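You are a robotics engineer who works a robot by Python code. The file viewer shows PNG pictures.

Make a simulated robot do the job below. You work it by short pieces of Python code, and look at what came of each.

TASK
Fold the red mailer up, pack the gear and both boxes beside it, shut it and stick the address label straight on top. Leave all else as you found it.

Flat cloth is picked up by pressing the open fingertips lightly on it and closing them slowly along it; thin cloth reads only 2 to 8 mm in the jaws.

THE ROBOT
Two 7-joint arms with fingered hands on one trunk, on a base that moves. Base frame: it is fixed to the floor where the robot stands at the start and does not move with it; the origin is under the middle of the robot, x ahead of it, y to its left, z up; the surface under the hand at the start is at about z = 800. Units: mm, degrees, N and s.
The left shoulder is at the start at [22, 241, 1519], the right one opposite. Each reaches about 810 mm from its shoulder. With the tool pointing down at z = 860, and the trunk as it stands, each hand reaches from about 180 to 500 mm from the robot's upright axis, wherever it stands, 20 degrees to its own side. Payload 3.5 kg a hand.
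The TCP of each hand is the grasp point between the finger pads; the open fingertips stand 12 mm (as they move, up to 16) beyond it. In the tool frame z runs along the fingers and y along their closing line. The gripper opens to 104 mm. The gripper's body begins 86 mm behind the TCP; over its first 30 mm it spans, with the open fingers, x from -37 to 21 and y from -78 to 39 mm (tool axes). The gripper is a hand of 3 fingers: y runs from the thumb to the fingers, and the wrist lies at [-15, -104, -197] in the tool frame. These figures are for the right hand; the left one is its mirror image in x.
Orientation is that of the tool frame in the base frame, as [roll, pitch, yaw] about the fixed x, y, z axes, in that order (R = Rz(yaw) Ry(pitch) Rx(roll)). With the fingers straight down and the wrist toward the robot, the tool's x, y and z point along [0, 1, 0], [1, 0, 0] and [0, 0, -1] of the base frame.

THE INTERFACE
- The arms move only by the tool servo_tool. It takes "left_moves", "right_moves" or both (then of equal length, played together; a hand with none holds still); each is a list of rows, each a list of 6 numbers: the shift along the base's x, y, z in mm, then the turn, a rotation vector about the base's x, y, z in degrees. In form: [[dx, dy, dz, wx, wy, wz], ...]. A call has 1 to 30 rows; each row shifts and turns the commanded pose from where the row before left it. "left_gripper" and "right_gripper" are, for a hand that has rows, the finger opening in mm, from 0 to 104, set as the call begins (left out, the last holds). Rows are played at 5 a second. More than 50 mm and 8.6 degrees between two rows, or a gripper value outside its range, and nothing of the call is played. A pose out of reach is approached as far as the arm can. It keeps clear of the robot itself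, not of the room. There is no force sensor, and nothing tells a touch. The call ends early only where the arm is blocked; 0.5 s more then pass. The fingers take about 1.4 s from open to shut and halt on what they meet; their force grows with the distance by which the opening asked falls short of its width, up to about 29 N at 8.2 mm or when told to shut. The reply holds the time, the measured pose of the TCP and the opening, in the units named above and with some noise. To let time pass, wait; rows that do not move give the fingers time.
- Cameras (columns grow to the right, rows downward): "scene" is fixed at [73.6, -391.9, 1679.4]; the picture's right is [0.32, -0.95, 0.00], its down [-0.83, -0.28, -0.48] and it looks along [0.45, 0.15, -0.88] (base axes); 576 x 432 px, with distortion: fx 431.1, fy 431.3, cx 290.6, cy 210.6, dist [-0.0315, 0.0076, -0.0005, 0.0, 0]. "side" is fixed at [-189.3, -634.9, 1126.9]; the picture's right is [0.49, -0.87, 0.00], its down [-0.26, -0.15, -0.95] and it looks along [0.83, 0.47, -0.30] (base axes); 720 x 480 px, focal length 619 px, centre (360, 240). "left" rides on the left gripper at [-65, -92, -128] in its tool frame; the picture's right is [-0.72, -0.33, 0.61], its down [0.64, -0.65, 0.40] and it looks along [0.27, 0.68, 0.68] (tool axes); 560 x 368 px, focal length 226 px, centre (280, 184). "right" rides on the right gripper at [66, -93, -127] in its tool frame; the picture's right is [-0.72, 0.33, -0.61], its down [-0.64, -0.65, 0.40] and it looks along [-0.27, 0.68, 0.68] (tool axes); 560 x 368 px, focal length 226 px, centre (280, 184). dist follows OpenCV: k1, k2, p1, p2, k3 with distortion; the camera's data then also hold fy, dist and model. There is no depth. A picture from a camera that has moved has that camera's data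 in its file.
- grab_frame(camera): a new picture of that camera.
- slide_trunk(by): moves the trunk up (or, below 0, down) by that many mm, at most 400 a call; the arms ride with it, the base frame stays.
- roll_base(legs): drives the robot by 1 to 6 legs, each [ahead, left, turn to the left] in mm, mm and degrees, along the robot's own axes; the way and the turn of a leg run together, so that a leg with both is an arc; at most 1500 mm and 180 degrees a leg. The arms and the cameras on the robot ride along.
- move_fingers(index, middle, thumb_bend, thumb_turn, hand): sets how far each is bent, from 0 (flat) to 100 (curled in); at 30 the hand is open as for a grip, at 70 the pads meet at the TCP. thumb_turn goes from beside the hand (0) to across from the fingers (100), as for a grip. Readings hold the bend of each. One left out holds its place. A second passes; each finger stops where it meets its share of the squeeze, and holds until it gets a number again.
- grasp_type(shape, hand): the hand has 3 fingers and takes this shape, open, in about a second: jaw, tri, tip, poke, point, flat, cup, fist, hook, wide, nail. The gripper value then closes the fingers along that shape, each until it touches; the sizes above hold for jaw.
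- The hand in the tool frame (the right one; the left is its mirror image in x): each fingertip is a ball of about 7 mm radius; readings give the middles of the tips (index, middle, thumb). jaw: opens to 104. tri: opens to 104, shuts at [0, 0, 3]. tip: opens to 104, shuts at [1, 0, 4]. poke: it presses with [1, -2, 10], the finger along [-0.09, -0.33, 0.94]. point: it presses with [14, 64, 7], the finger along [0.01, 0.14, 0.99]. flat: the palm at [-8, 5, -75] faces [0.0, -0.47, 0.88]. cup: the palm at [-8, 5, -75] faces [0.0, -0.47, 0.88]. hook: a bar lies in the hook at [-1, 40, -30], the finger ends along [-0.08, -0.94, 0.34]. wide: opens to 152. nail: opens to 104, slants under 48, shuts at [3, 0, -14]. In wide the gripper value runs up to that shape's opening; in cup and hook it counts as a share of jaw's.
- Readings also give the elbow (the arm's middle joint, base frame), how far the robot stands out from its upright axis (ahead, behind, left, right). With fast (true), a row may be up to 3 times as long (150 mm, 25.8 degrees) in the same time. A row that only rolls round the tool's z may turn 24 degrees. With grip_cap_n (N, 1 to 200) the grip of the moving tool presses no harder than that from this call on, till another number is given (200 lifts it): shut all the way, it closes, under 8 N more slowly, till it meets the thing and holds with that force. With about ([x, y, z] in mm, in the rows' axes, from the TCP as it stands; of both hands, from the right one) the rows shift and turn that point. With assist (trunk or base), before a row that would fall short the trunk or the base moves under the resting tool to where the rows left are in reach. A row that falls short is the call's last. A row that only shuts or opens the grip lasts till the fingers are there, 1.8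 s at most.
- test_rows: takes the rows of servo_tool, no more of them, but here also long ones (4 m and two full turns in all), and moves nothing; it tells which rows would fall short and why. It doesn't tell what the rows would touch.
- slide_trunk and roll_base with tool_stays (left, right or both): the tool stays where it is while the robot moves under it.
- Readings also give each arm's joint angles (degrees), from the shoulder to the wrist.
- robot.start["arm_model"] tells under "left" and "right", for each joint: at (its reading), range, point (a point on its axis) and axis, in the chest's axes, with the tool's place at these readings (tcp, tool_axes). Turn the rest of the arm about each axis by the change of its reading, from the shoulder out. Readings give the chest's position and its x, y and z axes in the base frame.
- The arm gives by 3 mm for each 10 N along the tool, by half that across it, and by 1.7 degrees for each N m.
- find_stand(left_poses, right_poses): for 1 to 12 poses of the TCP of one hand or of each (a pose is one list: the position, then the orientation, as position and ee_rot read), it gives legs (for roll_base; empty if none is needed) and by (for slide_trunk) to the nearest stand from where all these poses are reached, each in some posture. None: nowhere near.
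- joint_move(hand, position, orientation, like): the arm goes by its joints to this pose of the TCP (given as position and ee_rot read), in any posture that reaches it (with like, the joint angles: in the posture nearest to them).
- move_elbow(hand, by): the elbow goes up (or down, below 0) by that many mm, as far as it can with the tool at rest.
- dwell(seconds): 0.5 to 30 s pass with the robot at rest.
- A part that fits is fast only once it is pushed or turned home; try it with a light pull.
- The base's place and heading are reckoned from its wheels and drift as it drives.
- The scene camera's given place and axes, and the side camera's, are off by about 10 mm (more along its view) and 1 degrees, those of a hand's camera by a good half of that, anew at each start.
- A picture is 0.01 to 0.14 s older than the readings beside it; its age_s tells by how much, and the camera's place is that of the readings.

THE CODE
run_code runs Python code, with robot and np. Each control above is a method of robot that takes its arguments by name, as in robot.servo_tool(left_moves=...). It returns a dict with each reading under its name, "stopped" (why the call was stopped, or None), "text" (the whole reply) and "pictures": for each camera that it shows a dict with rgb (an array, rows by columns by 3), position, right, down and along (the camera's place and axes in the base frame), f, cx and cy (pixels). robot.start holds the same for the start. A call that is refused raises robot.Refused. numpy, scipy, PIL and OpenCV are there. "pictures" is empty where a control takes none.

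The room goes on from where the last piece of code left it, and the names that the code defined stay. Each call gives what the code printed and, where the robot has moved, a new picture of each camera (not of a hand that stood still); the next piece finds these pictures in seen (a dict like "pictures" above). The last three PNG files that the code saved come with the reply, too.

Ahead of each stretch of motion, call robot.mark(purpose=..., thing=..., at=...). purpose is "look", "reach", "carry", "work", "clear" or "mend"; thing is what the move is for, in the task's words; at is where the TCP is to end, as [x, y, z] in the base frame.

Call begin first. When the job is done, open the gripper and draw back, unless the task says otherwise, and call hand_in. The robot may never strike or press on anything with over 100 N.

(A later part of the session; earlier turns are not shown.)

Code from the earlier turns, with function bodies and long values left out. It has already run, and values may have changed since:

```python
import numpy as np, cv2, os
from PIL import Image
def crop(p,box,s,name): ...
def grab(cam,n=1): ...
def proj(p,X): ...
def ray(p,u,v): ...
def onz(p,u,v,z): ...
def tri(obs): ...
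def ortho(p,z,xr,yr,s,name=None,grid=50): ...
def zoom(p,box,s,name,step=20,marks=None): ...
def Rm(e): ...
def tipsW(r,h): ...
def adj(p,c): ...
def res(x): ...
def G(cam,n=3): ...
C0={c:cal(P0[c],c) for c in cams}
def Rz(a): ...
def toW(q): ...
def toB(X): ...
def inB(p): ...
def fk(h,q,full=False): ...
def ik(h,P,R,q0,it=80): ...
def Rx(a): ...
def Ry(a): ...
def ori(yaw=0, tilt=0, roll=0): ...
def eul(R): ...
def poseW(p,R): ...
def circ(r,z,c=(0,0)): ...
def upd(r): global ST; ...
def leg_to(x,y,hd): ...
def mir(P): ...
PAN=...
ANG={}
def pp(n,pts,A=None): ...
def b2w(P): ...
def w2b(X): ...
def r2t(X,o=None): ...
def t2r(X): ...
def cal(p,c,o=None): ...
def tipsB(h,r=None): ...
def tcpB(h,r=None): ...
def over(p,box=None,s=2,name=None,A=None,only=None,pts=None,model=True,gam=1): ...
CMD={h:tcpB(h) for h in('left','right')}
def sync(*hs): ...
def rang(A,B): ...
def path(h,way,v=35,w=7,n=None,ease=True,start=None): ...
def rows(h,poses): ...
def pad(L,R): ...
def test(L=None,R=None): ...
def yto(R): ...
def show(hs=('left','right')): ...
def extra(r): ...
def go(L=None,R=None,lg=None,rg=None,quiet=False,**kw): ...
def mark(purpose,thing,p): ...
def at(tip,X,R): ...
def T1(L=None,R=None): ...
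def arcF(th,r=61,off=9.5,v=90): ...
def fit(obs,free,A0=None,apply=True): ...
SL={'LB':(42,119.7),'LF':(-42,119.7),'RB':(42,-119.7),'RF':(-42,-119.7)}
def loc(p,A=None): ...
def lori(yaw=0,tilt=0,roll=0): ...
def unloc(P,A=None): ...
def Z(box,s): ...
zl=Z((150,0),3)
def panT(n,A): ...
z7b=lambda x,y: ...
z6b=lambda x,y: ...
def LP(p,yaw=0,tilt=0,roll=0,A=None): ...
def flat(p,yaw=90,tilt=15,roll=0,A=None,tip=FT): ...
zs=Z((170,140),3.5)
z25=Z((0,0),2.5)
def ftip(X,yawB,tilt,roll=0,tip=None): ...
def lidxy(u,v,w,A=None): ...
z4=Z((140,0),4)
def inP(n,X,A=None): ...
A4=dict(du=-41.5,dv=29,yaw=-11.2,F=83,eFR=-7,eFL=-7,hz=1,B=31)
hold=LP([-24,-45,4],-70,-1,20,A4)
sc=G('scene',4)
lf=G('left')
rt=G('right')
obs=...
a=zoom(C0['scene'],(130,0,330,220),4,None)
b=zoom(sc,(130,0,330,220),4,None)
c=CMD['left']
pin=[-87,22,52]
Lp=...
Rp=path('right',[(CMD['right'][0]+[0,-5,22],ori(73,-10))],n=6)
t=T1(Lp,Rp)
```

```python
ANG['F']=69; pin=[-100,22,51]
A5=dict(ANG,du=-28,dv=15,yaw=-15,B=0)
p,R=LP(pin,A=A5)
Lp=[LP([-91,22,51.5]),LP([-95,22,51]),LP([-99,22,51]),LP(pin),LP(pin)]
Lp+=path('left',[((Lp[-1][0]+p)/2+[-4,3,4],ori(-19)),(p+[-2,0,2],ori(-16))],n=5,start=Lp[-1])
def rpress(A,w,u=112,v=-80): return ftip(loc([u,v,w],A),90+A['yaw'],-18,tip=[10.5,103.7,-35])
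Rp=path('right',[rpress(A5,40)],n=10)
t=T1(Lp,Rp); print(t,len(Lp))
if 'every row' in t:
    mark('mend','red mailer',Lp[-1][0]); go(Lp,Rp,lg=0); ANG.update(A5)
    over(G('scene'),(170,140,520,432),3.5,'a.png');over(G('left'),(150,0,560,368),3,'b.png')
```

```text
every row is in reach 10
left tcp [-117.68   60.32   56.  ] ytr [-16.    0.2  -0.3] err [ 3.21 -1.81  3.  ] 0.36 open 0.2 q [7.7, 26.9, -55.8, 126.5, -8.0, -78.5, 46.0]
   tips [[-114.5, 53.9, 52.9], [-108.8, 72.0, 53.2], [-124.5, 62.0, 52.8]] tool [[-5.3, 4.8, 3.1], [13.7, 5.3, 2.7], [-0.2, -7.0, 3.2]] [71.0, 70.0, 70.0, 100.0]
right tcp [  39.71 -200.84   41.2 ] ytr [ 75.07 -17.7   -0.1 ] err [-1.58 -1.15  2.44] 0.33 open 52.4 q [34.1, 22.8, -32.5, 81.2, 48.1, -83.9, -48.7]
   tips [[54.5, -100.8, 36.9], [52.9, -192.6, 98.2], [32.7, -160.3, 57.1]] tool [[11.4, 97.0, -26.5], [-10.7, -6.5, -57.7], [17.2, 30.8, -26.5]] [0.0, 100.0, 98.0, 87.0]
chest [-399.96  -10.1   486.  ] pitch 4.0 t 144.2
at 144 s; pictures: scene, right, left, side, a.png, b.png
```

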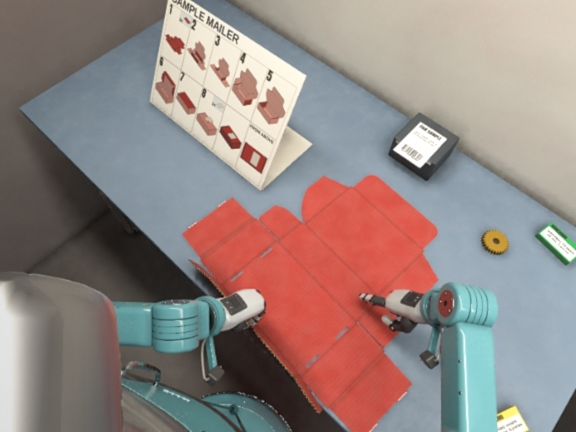

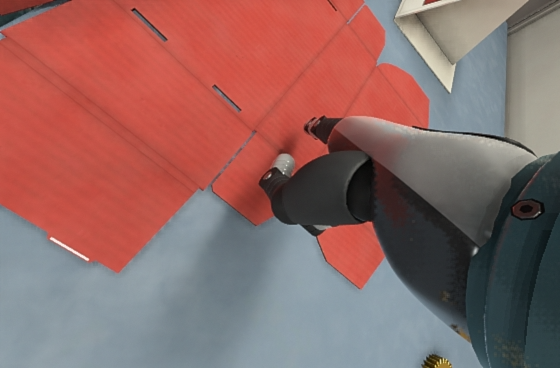

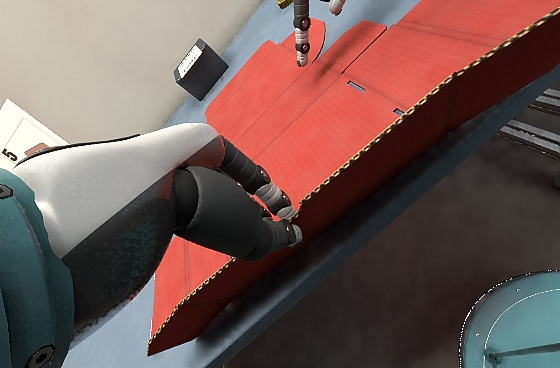

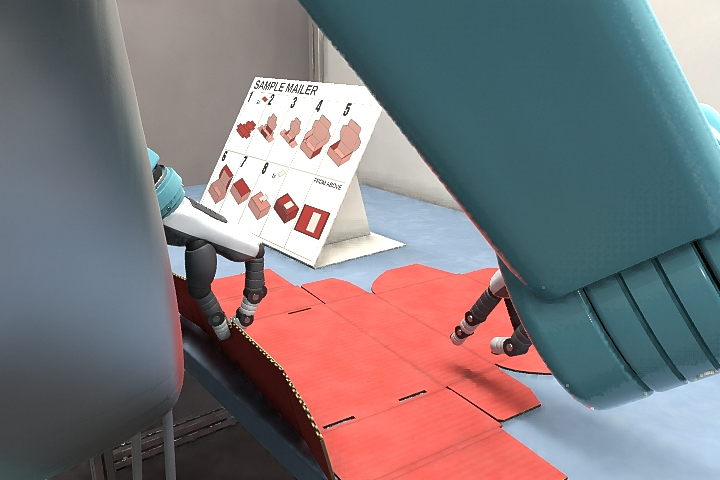

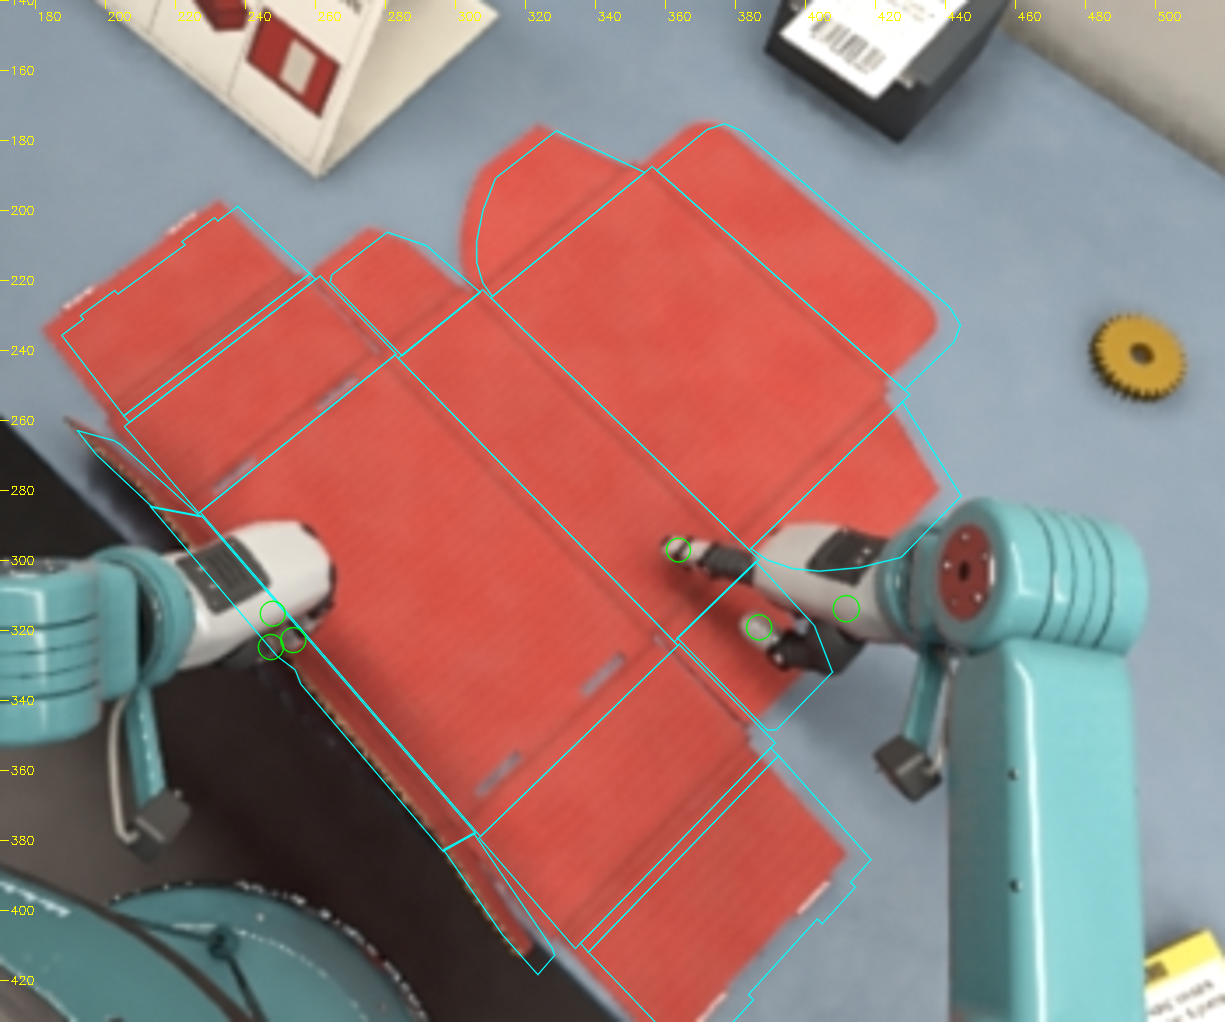

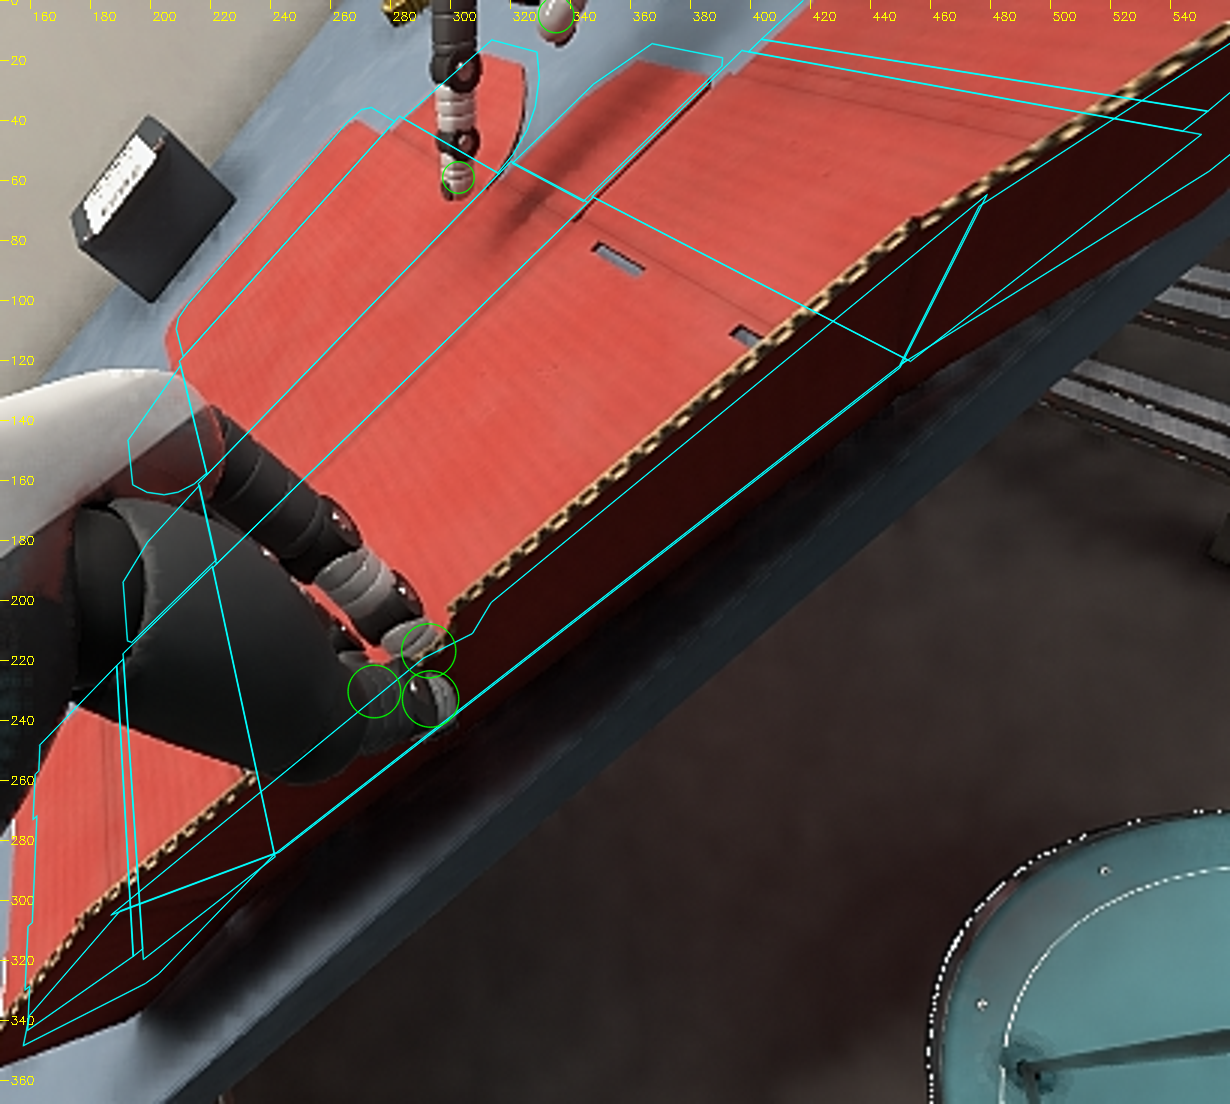

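```python
from scipy.optimize import minimize
def masks(p):
    x=p['rgb'].astype(float); R,Gc,B=x[...,0],x[...,1],x[...,2]
    red=(R>1.6*Gc+6)&(R>1.55*B+6)&(R>35)
    bg=(B>R+7)&(B>=Gc+2)&(B>85)
    return red,bg
def render(p,A,ss=2):
    H,W=p['rgb'].shape[:2]; m=np.zeros((H*ss,W*ss),np.uint8)
    for n in PAN:
        X=b2w(pp(n,[(*q,0.6) for q in PAN[n][3]],A)); d=(X-p['position'])@p['along']
        if d.min()<10:
            Y=[]
            for i in range(len(X)):
                j=(i+1)%len(X)
                if d[i]>=10: Y.append(X[i])
                if (d[i]>=10)!=(d[j]>=10): Y.append(X[i]+(X[j]-X[i])*(10-d[i])/(d[j]-d[i]))
            if len(Y)<3: continue
            X=np.array(Y)
        cv2.fillPoly(m,[((proj(p,X)*ss-.5)*16).astype(np.int32)],255,cv2.LINE_8,4)
    return cv2.resize(m,(W,H),interpolation=cv2.INTER_AREA)/255.
def sfit(ps,free,A0=None,apply=True,step=4):
    A=dict(ANG if A0 is None else A0); M=[masks(p) for p in ps]
    near=[cv2.dilate((render(p,A)>0).astype(np.uint8),np.ones((61,61),np.uint8))>0 for p in ps]
    sc=np.array([.35 if k in('yaw','pitch','roll') else 1 for k in free])
    def f(x):
        B=dict(A); B.update(zip(free,x*sc)); c=0
        for p,(red,bg),nr in zip(ps,M,near):
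            m=render(p,B); c+=(m[bg].sum()+(1-m[red&nr]).sum())*(1 if p['f']>300 else .35)
        return c
    x=np.array([A.get(k,0) for k in free],float)/sc; c0=f(x)
    for st in(step,1.5):
        so=minimize(f,x,method='Nelder-Mead',options=dict(initial_simplex=np.vstack([x,x+st*np.eye(len(x))]),xatol=.15,fatol=1,maxfev=120*len(x))); x=so.x
    A.update(zip(free,map(float,x*sc))); print({k:round(A[k],1) for k in free},'cost',round(c0),'->',round(so.fun))
    if apply: ANG.update(A)
    return A
sc=G('scene');lf=G('left');rt=G('right');sd_=G('side')
sfit([sc,sd_,rt],['du','dv','yaw'])
fit([(lf,'F',(-155,-10),zl(450,607)),(lf,'F',(-155,-123.5),zl(918,220))],['F'])
pl=unloc(tcpB('left')[0]); print(pl,unloc(CMD['left'][0]))
def invfold(th,pc,tilt):
    a=np.radians(th); d=pc-[80,pc[1],1]
    return LP([80+d[0]*np.cos(a)+d[2]*np.sin(a),pc[1],1-d[0]*np.sin(a)+d[2]*np.cos(a)],0,tilt)
pc=unloc(CMD['left'][0])
Lp=[invfold(t,pc,-t*.62) for t in(5,12,21,31,41,51,59,64,66)]
print(T1(Lp,[rpress(ANG,20),rpress(ANG,3)]))
over(sc,(170,140,520,432),3.5,'a.png')
```

```text
{'du': -32.5, 'dv': 27.2, 'yaw': -15.0} cost 13686 -> 5575
{'F': (77.1, 0.3)} res [4.7 1.1]
[-90.85  10.01  56.  ] [-94.43  10.93  53.  ]
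every row is in reach
at 144 s; pictures: scene, side, a.png
```

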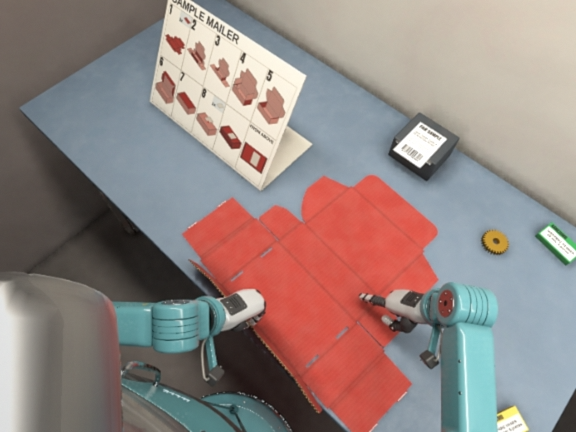

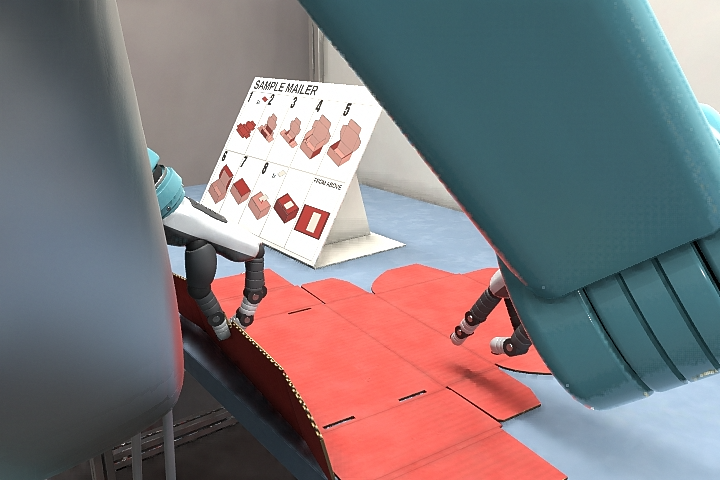

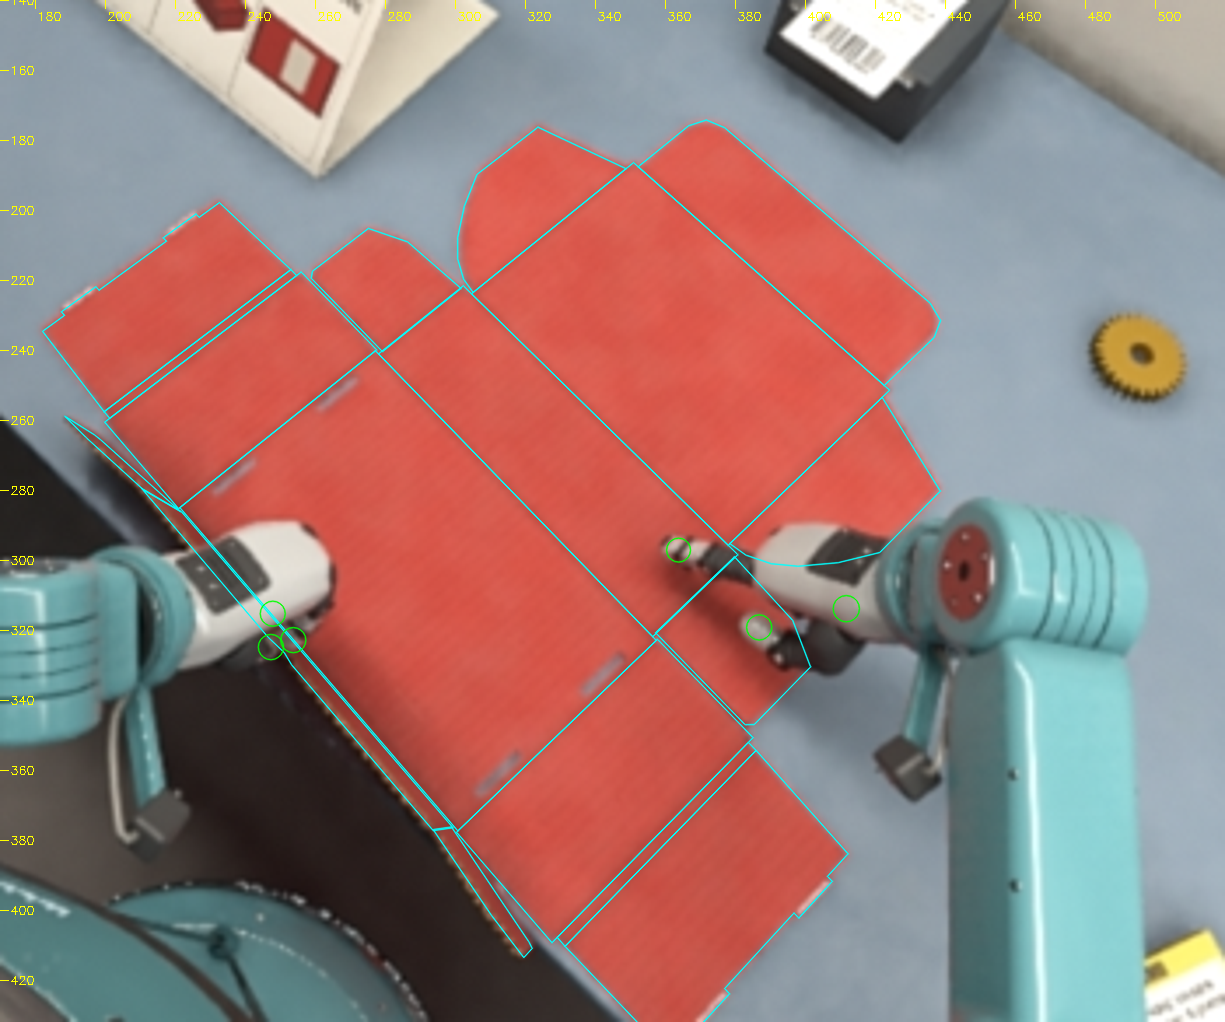

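```python
Rp=[rpress(ANG,24),rpress(ANG,11),rpress(ANG,4)]
mark('work','red mailer',Rp[-1][0]); go(None,Rp)
e=tcpB('right')[0][2]-CMD['right'][0][2]; wq=4-max(0,(8.5-e)); print('err',e,'->',wq)
mark('work','red mailer',Lp[-1][0]); go([CMD['left']]+Lp,[rpress(ANG,max(wq,-1))])
A6=dict(ANG); 
def tipA(th,A):
    B=dict(A,pitch=th,B=th); a=np.radians(th); c=Rz(A['yaw'])@np.array([80-80*np.cos(a),0,80*np.sin(a)]); B['du']+=c[0];B['dv']+=c[1];B['dw']=c[2]; return B
over(G('scene'),(170,140,520,432),3.5,'a.png',tipA(66,A6));over(G('side'),(160,150,680,480),3,'b.png',tipA(66,A6))
```

```text
right tcp [  36.29 -187.57    5.4 ] ytr [ 75.07 -16.5   -0.1 ] err [-0.67 -0.13  2.64] 1.5 open 56.7 q [32.4, 20.6, -33.5, 76.2, 47.2, -78.1, -51.4]
   tips [[52.4, -82.8, 7.0], [49.1, -180.5, 62.6], [29.2, -147.3, 22.0]] tool [[11.4, 100.6, -31.5], [-10.7, -6.5, -57.7], [17.2, 30.8, -26.5]] [0.0, 100.0, 98.0, 87.0]
chest [-399.7   -8.6  487.2] pitch 4.0 t 145.4
err 2.6419157536483056 -> -1.8580842463516944
left tcp [ 25.66  23.28 183.9 ] ytr [-15.08 -41.2   -0.27] err [0.69 0.11 2.4 ] 0.35 open 0.3 q [65.0, 2.5, -56.7, 67.8, 52.8, -107.4, 36.7]
   tips [[26.8, 17.4, 177.8], [30.5, 35.1, 177.2], [20.6, 23.9, 186.0]] tool [[-5.4, 6.0, 2.9], [12.7, 5.6, 3.9], [-0.7, -5.2, 1.8]] [71.0, 70.0, 70.0, 100.0]
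right tcp [  38.11 -180.88    5.8 ] ytr [ 74.62 -14.8   -0.31] err [1.15 6.56 8.04] 3.23 open 52.8 q [32.2, 20.3, -33.0, 75.9, 48.1, -76.9, -51.8]
   tips [[53.5, -80.2, 6.7], [50.4, -175.5, 63.3], [31.1, -141.1, 23.5]] tool [[11.7, 97.6, -26.8], [-10.7, -6.5, -57.7], [17.2, 30.8, -26.5]] [0.0, 100.0, 98.0, 87.0]
chest [-400.42   -8.56  485.5 ] pitch 4.0 t 147.9
at 148 s; pictures: scene, right, left, side, a.png, b.png
```

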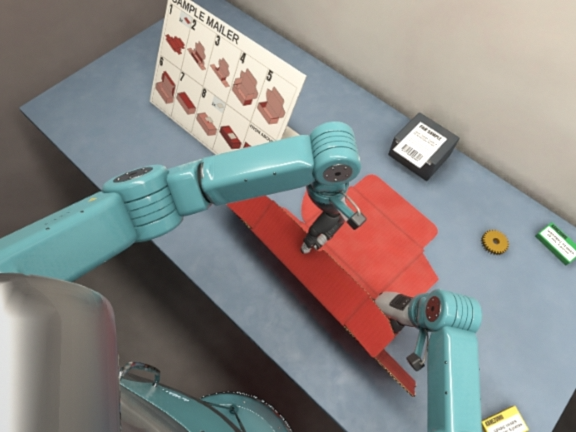

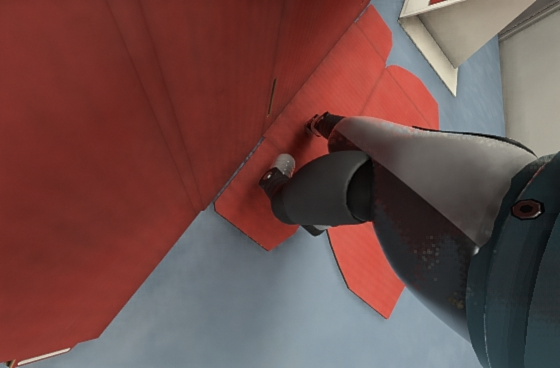

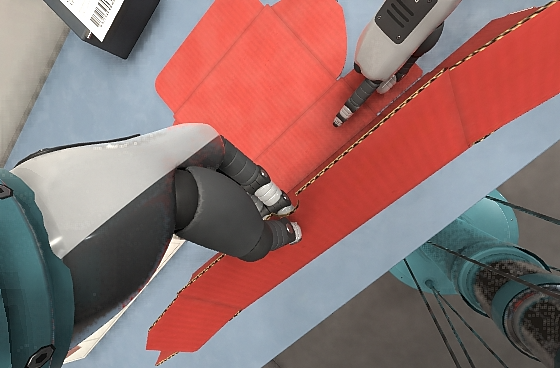

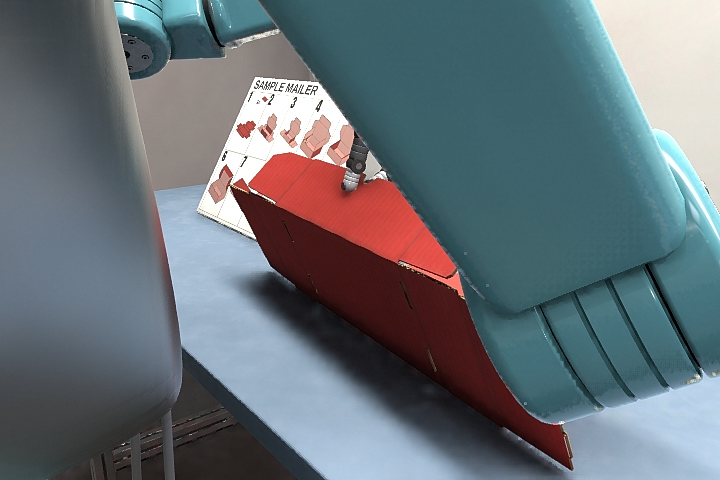

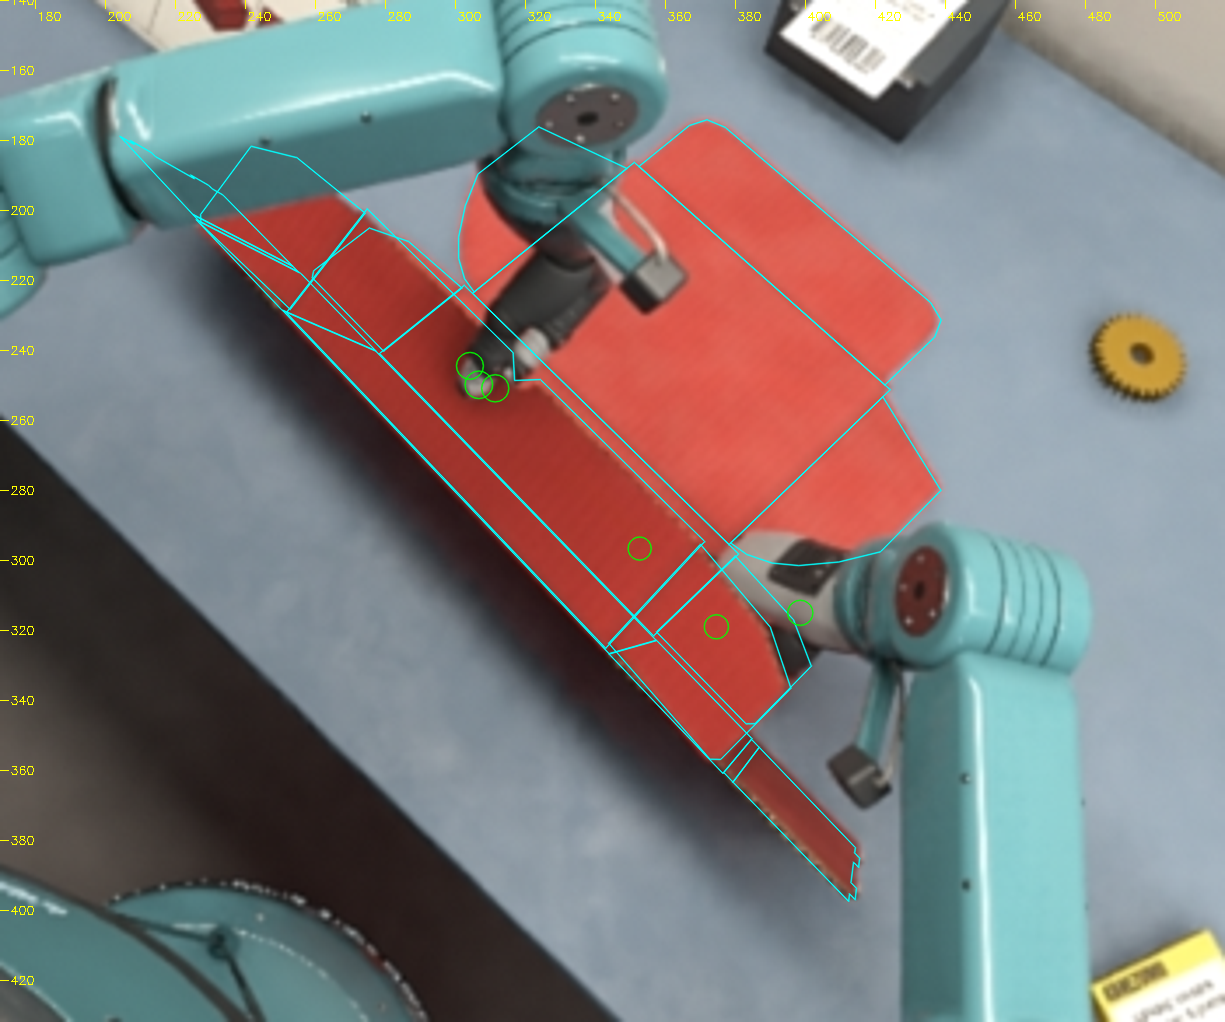

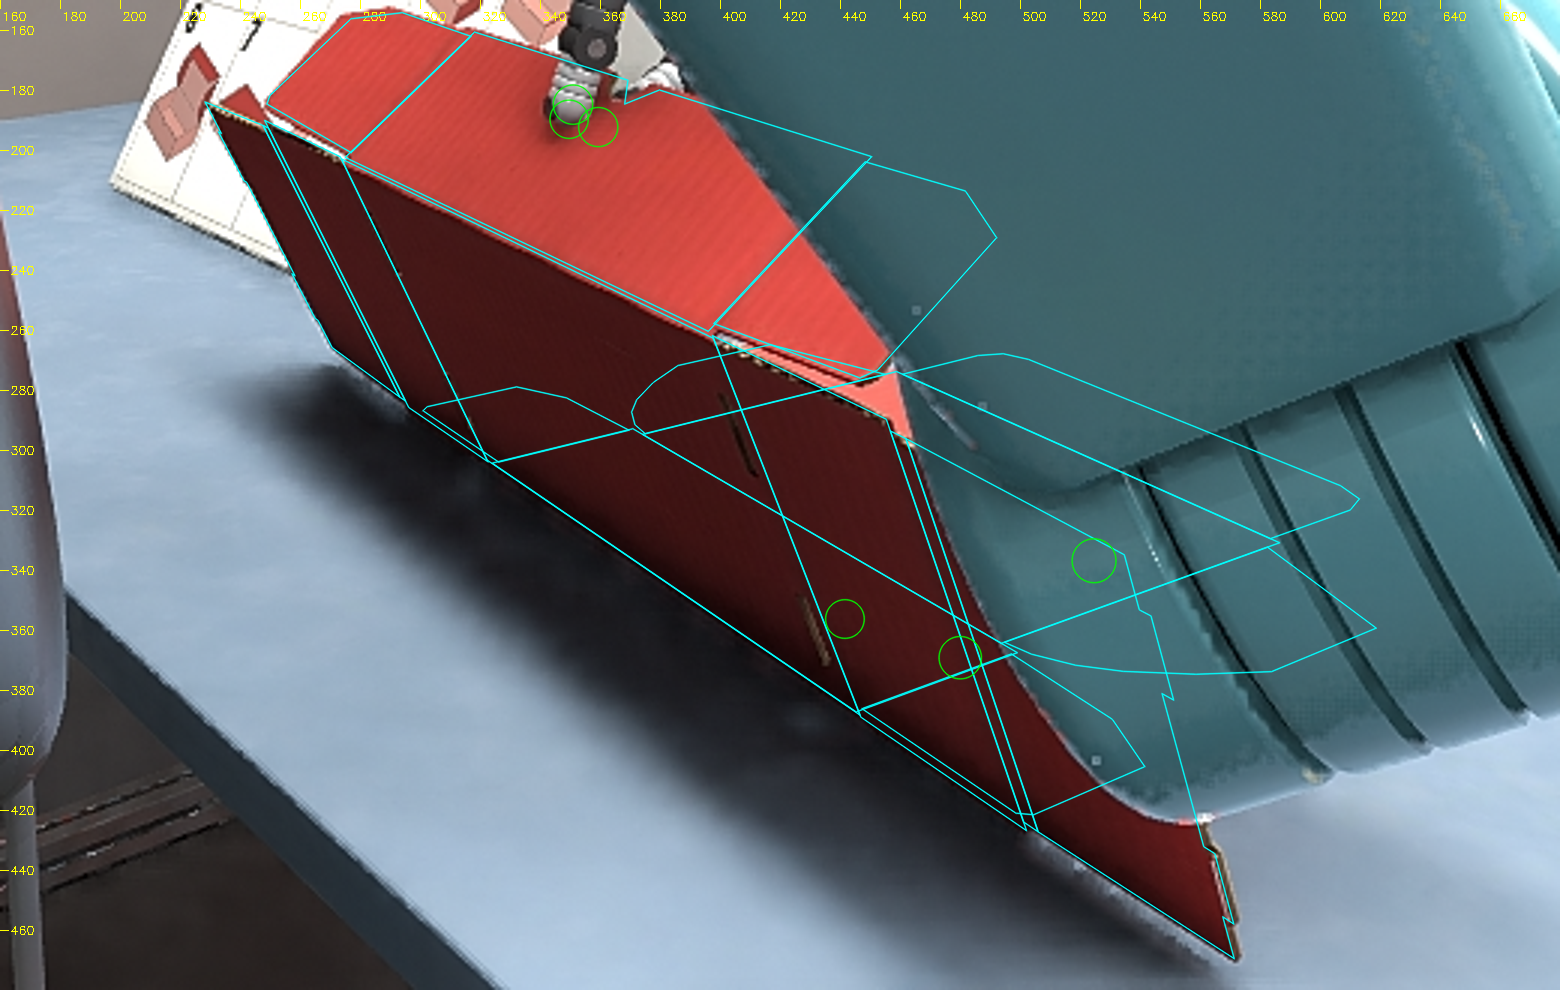

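```python
Lp=[invfold(t,pc,-t*.62) for t in(62,54,46,41,40,40,40,40,39,35,28,20,12,5,0)]+[LP(pc+[0,0,-2.5])]
Rp=[CMD['right']]*3+path('right',[rpress(ANG,26,114,-84),ftip(loc([150,-170,40]),75,-8),ftip(loc([158,-222,34]),75,0)],n=7)
t=T1(Lp,Rp); print(t)
if 'every row' in t:
    mark('work','red mailer',Lp[-1][0]); go(Lp,Rp); ANG['B']=30
    sc=G('scene');lf=G('left');rt=G('right');sd_=G('side')
    sfit([sc,sd_,rt,lf],['du','dv','yaw','B'])
    over(sc,(170,140,520,432),3.5,'a.png');over(sd_,(160,150,680,480),3,'b.png');over(rt,None,2.5,'c.png')
```

```text
every row is in reach
left tcp [-118.6    60.72   56.6 ] ytr [-14.6   0.4  -0.3] err [ 2.3  -1.41  6.1 ] 0.62 open 0.4 q [33.3, 34.7, -83.6, 126.7, -2.5, -82.1, 72.6]
   tips [[-114.8, 55.1, 53.1], [-111.1, 69.3, 54.0], [-123.4, 62.6, 55.1]] tool [[-4.5, 5.1, 3.6], [10.2, 5.1, 2.6], [0.6, -5.1, 1.5]] [71.0, 71.0, 70.0, 100.0]
right tcp [  49.37 -313.82   20.  ] ytr [75.3  0.3  0. ] err [-1.6   1.12  1.  ] 0.42 open 51.4 q [30.1, 32.3, -17.3, 63.6, 73.1, -77.1, -81.5]
   tips [[62.2, -217.7, 44.4], [58.0, -323.1, 77.7], [40.5, -279.8, 46.7]] tool [[12.0, 96.3, -23.9], [-10.7, -6.5, -57.7], [17.2, 30.8, -26.5]] [0.0, 100.0, 98.0, 87.0]
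chest [-400.22   -9.44  486.5 ] pitch 4.0 t 151.4
{'du': -42.1, 'dv': 29.5, 'yaw': -14.9, 'B': 20.0} cost 13038 -> 1901
at 151 s; pictures: scene, right, left, side, a.png, b.png, c.png
```

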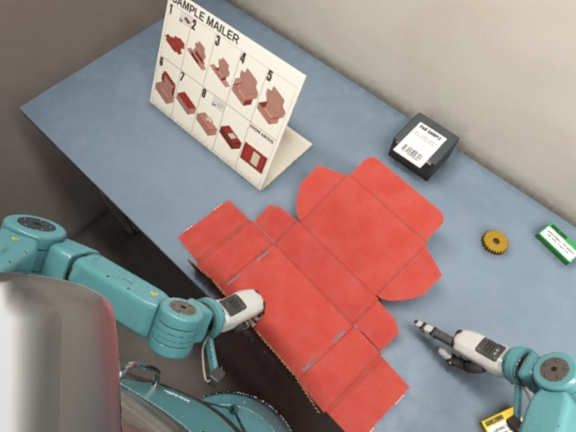

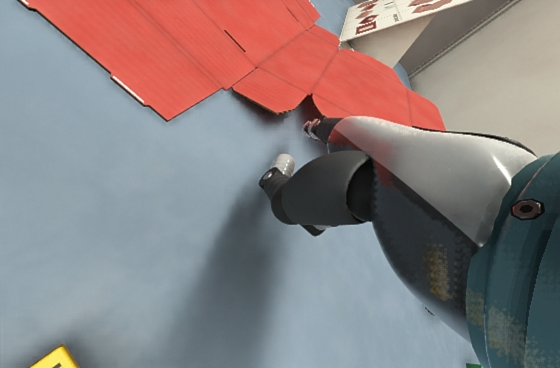

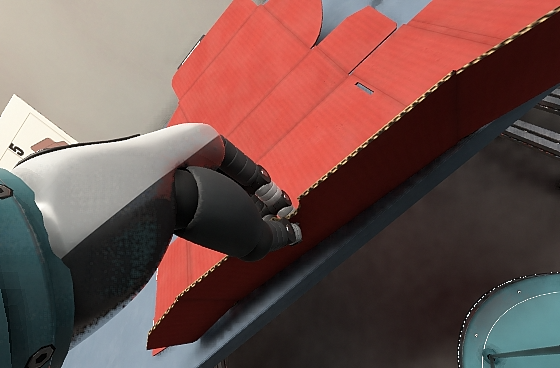

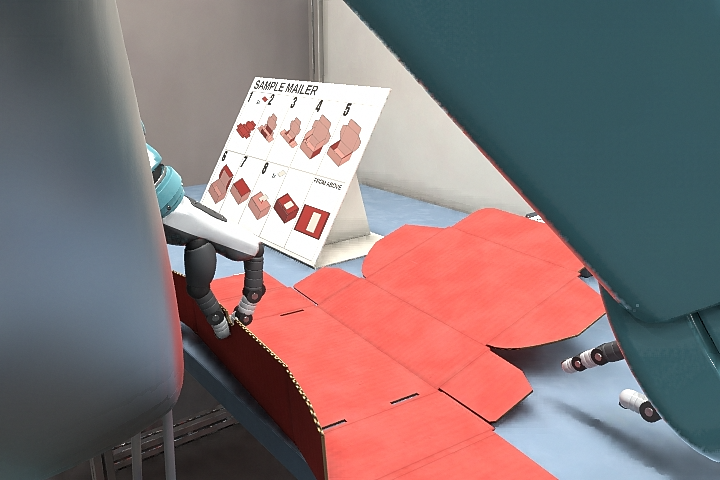

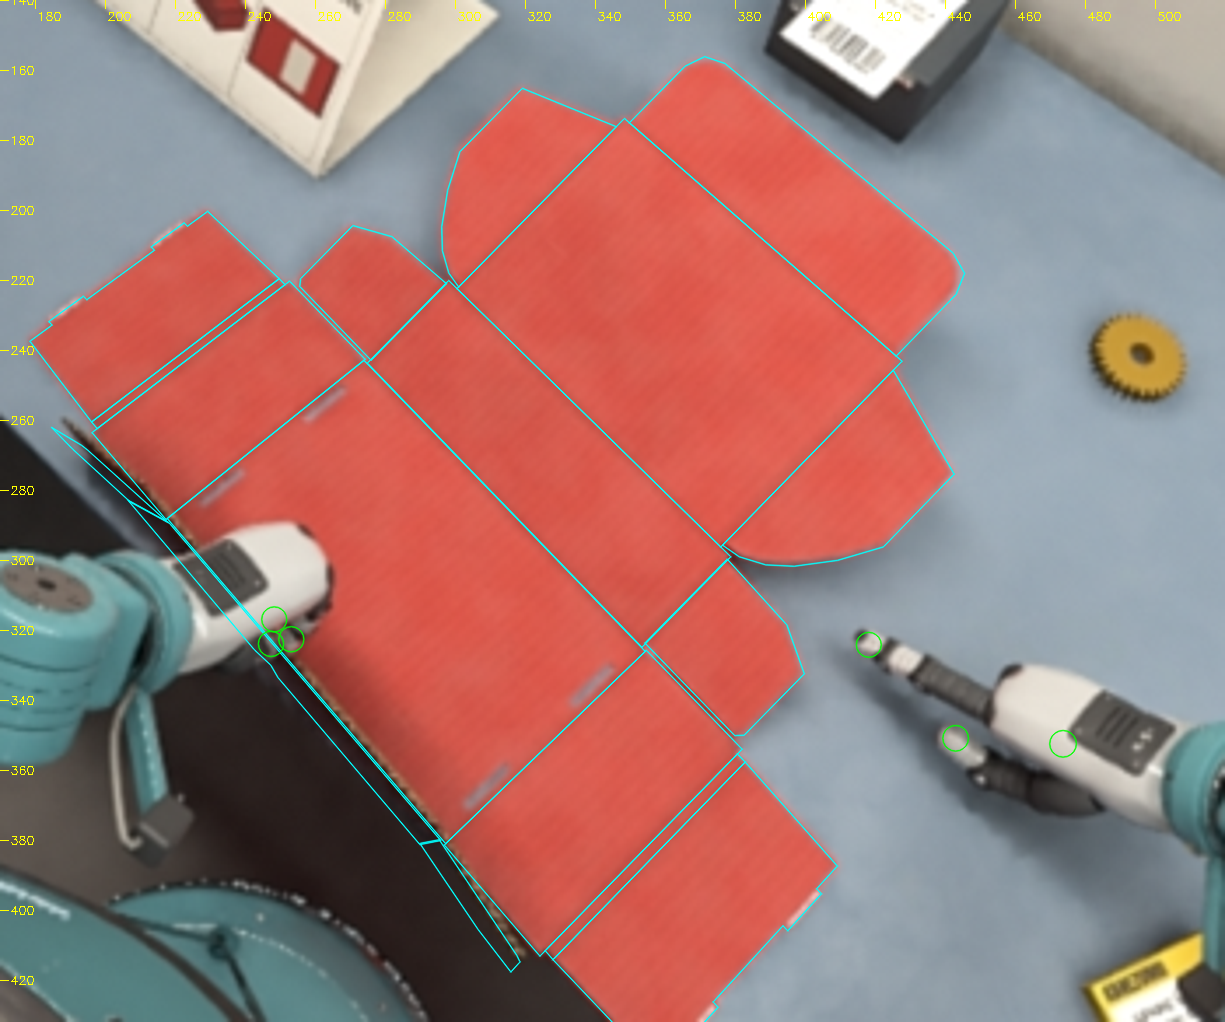

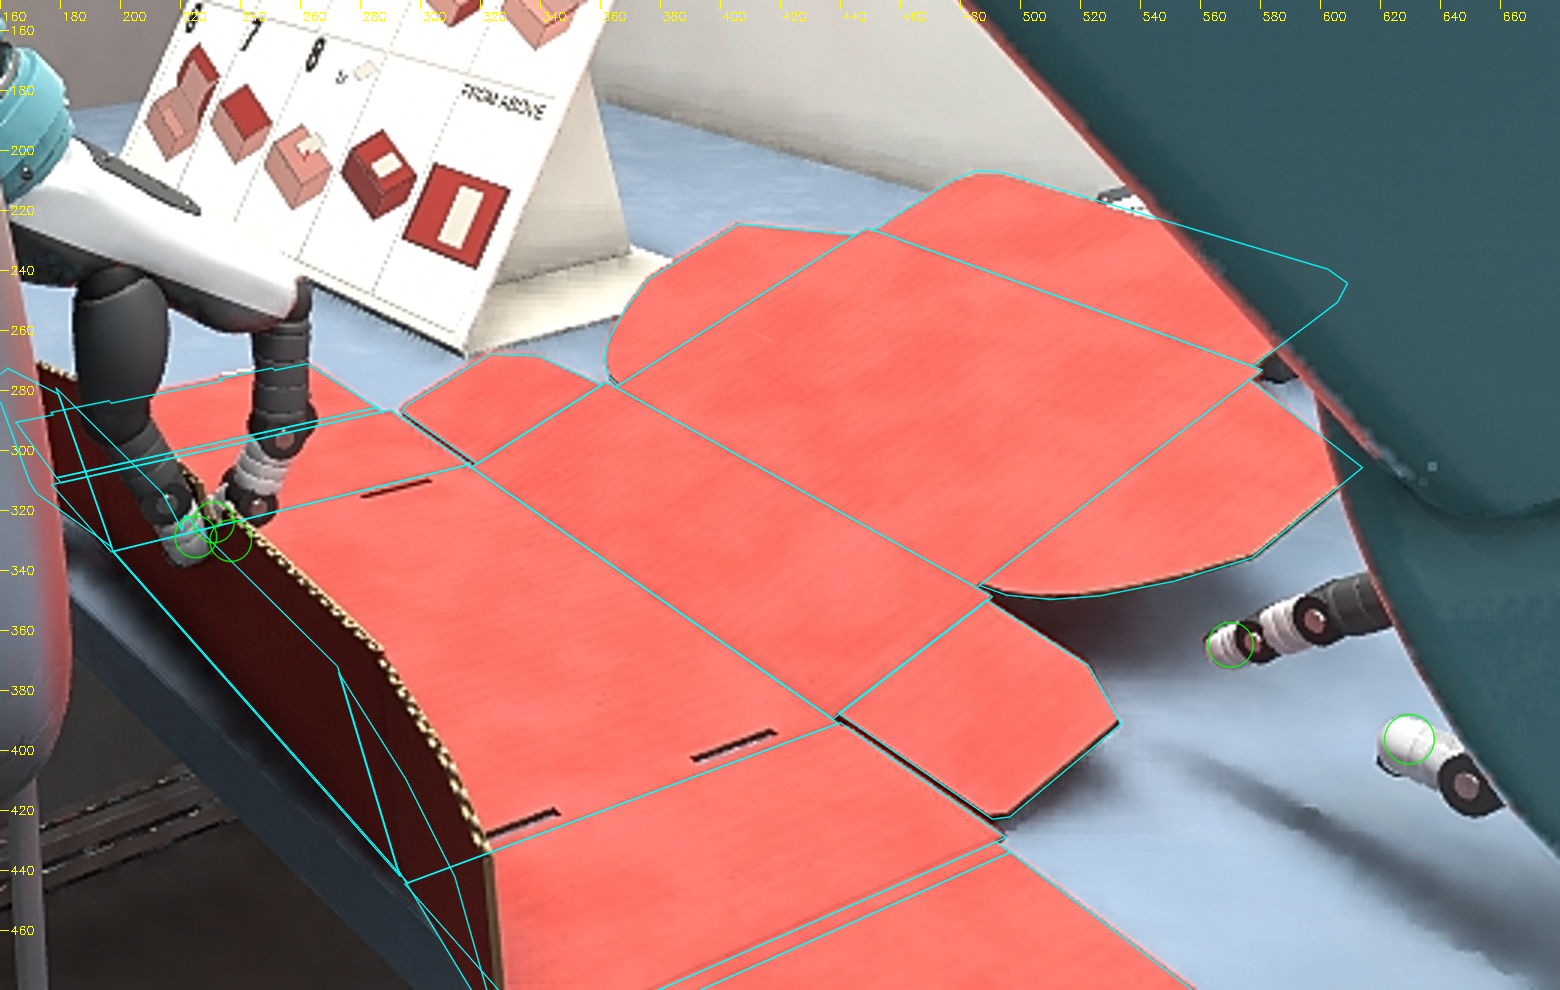

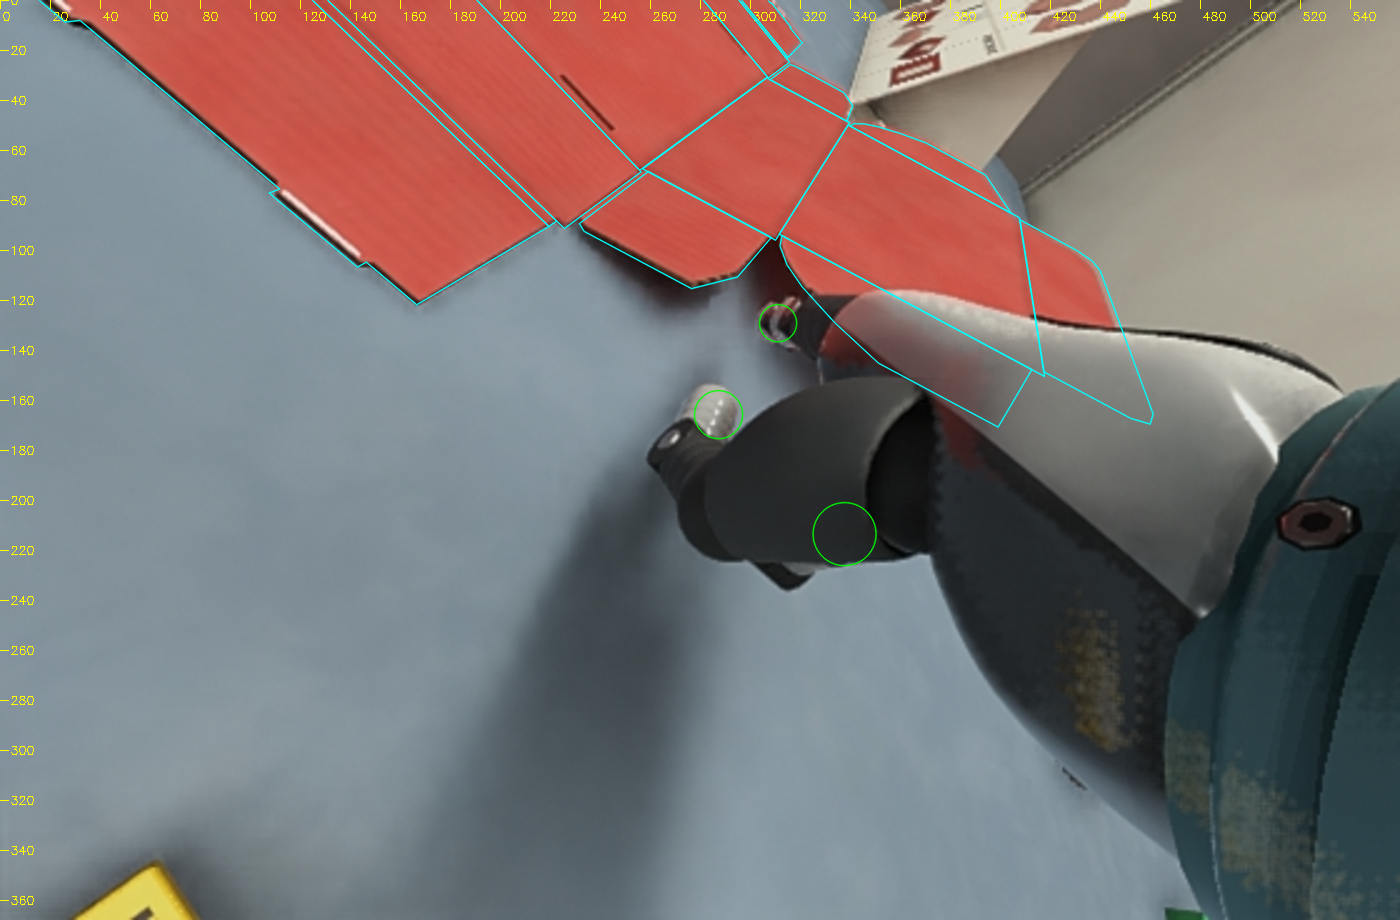

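```python
ANG['F']=86; IT=[12,97,-25.]
Rp=path('right',[ftip(loc([186,-200,22]),75,0),ftip(loc([192,-170,16.5]),75,0),ftip(loc([193,-134,16.5]),75,0)],v=25)
hold=LP([-22,-40,4],-70,-1,20)
c=CMD['left']
L0=[c]*(len(Rp))
L1=[(c[0]+[0,0,3],c[1])]*3+path('left',[(c[0]+[8,0,55],ori(-20,-8,0)),LP([-52,-5,116],-32,-6,4),LP([-18,-35,92],-66,-1,13),LP([-18,-40,45],-70,-1,19),LP([-22,-40,22],-70,-1,20)],v=32,w=7.5,start=(c[0]+[0,0,3],c[1]))+[LP([-22,-40,12],-70,-1,20),hold]
print(T1(None,Rp)); t=T1(L1); print(t,len(L1))
if 'every row' in t:
    mark('reach','red mailer',Rp[-1][0]); go(None,Rp)
    mark('work','red mailer',L1[-1][0]); go(L1,lg=104)
    sc=G('scene');lf=G('left');rt=G('right');sd_=G('side')
    sfit([sc,sd_,rt],['du','dv','yaw','B']); print(unloc(tipsB('left')),inP('lid',tipsB('right')))
    over(sc,(170,140,520,432),3.5,'a.png');over(sd_,(160,150,680,480),3,'b.png');over(rt,None,2.5,'c.png')
```

```text
every row is in reach
every row is in reach 20
right tcp [  95.41 -245.19   -9.  ] ytr [75.3  0.1 -0.1] err [-1.19  1.17 -0.5 ] 0.33 open 54.1 q [40.9, 20.2, -22.4, 45.3, 67.6, -70.9, -84.7]
   tips [[108.5, -147.1, 20.2], [104.0, -254.3, 48.7], [86.5, -211.1, 17.5]] tool [[12.2, 98.2, -29.0], [-10.7, -6.5, -57.7], [17.2, 30.8, -26.5]] [0.0, 100.0, 98.0, 87.0]
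chest [-399.16   -8.68  486.  ] pitch 4.0 t 153.0
left tcp [-70.42  -5.01  11.8 ] ytr [-84.87   0.19  20.  ] err [ 3.16 -1.46  7.8 ] 1.19 open 98.7 q [47.7, 29.3, -93.1, 104.4, 21.7, -39.6, 1.8]
   tips [[-67.9, -63.5, 7.2], [-53.7, -62.2, 11.6], [-74.6, 54.4, 9.3]] tool [[-4.2, 58.5, 3.6], [10.7, 58.5, 4.3], [0.3, -59.6, 2.6]] [30.0, 30.0, 33.0, 97.0]
chest [-400.45   -8.47  485.8 ] pitch 4.0 t 157.6
{'du': -36.4, 'dv': 30.8, 'yaw': -11.4, 'B': 21.1} cost 13290 -> 5173
[[-12.2  -98.75   7.17]
 [  1.44 -94.68  11.61]
 [-42.14  15.57   9.26]] [[ 176.06 -147.35  -20.53]
 [ 203.59 -251.18    4.78]
 [ 168.33 -212.34  -14.99]]
at 158 s; pictures: scene, right, left, side, a.png, b.png, c.png
```

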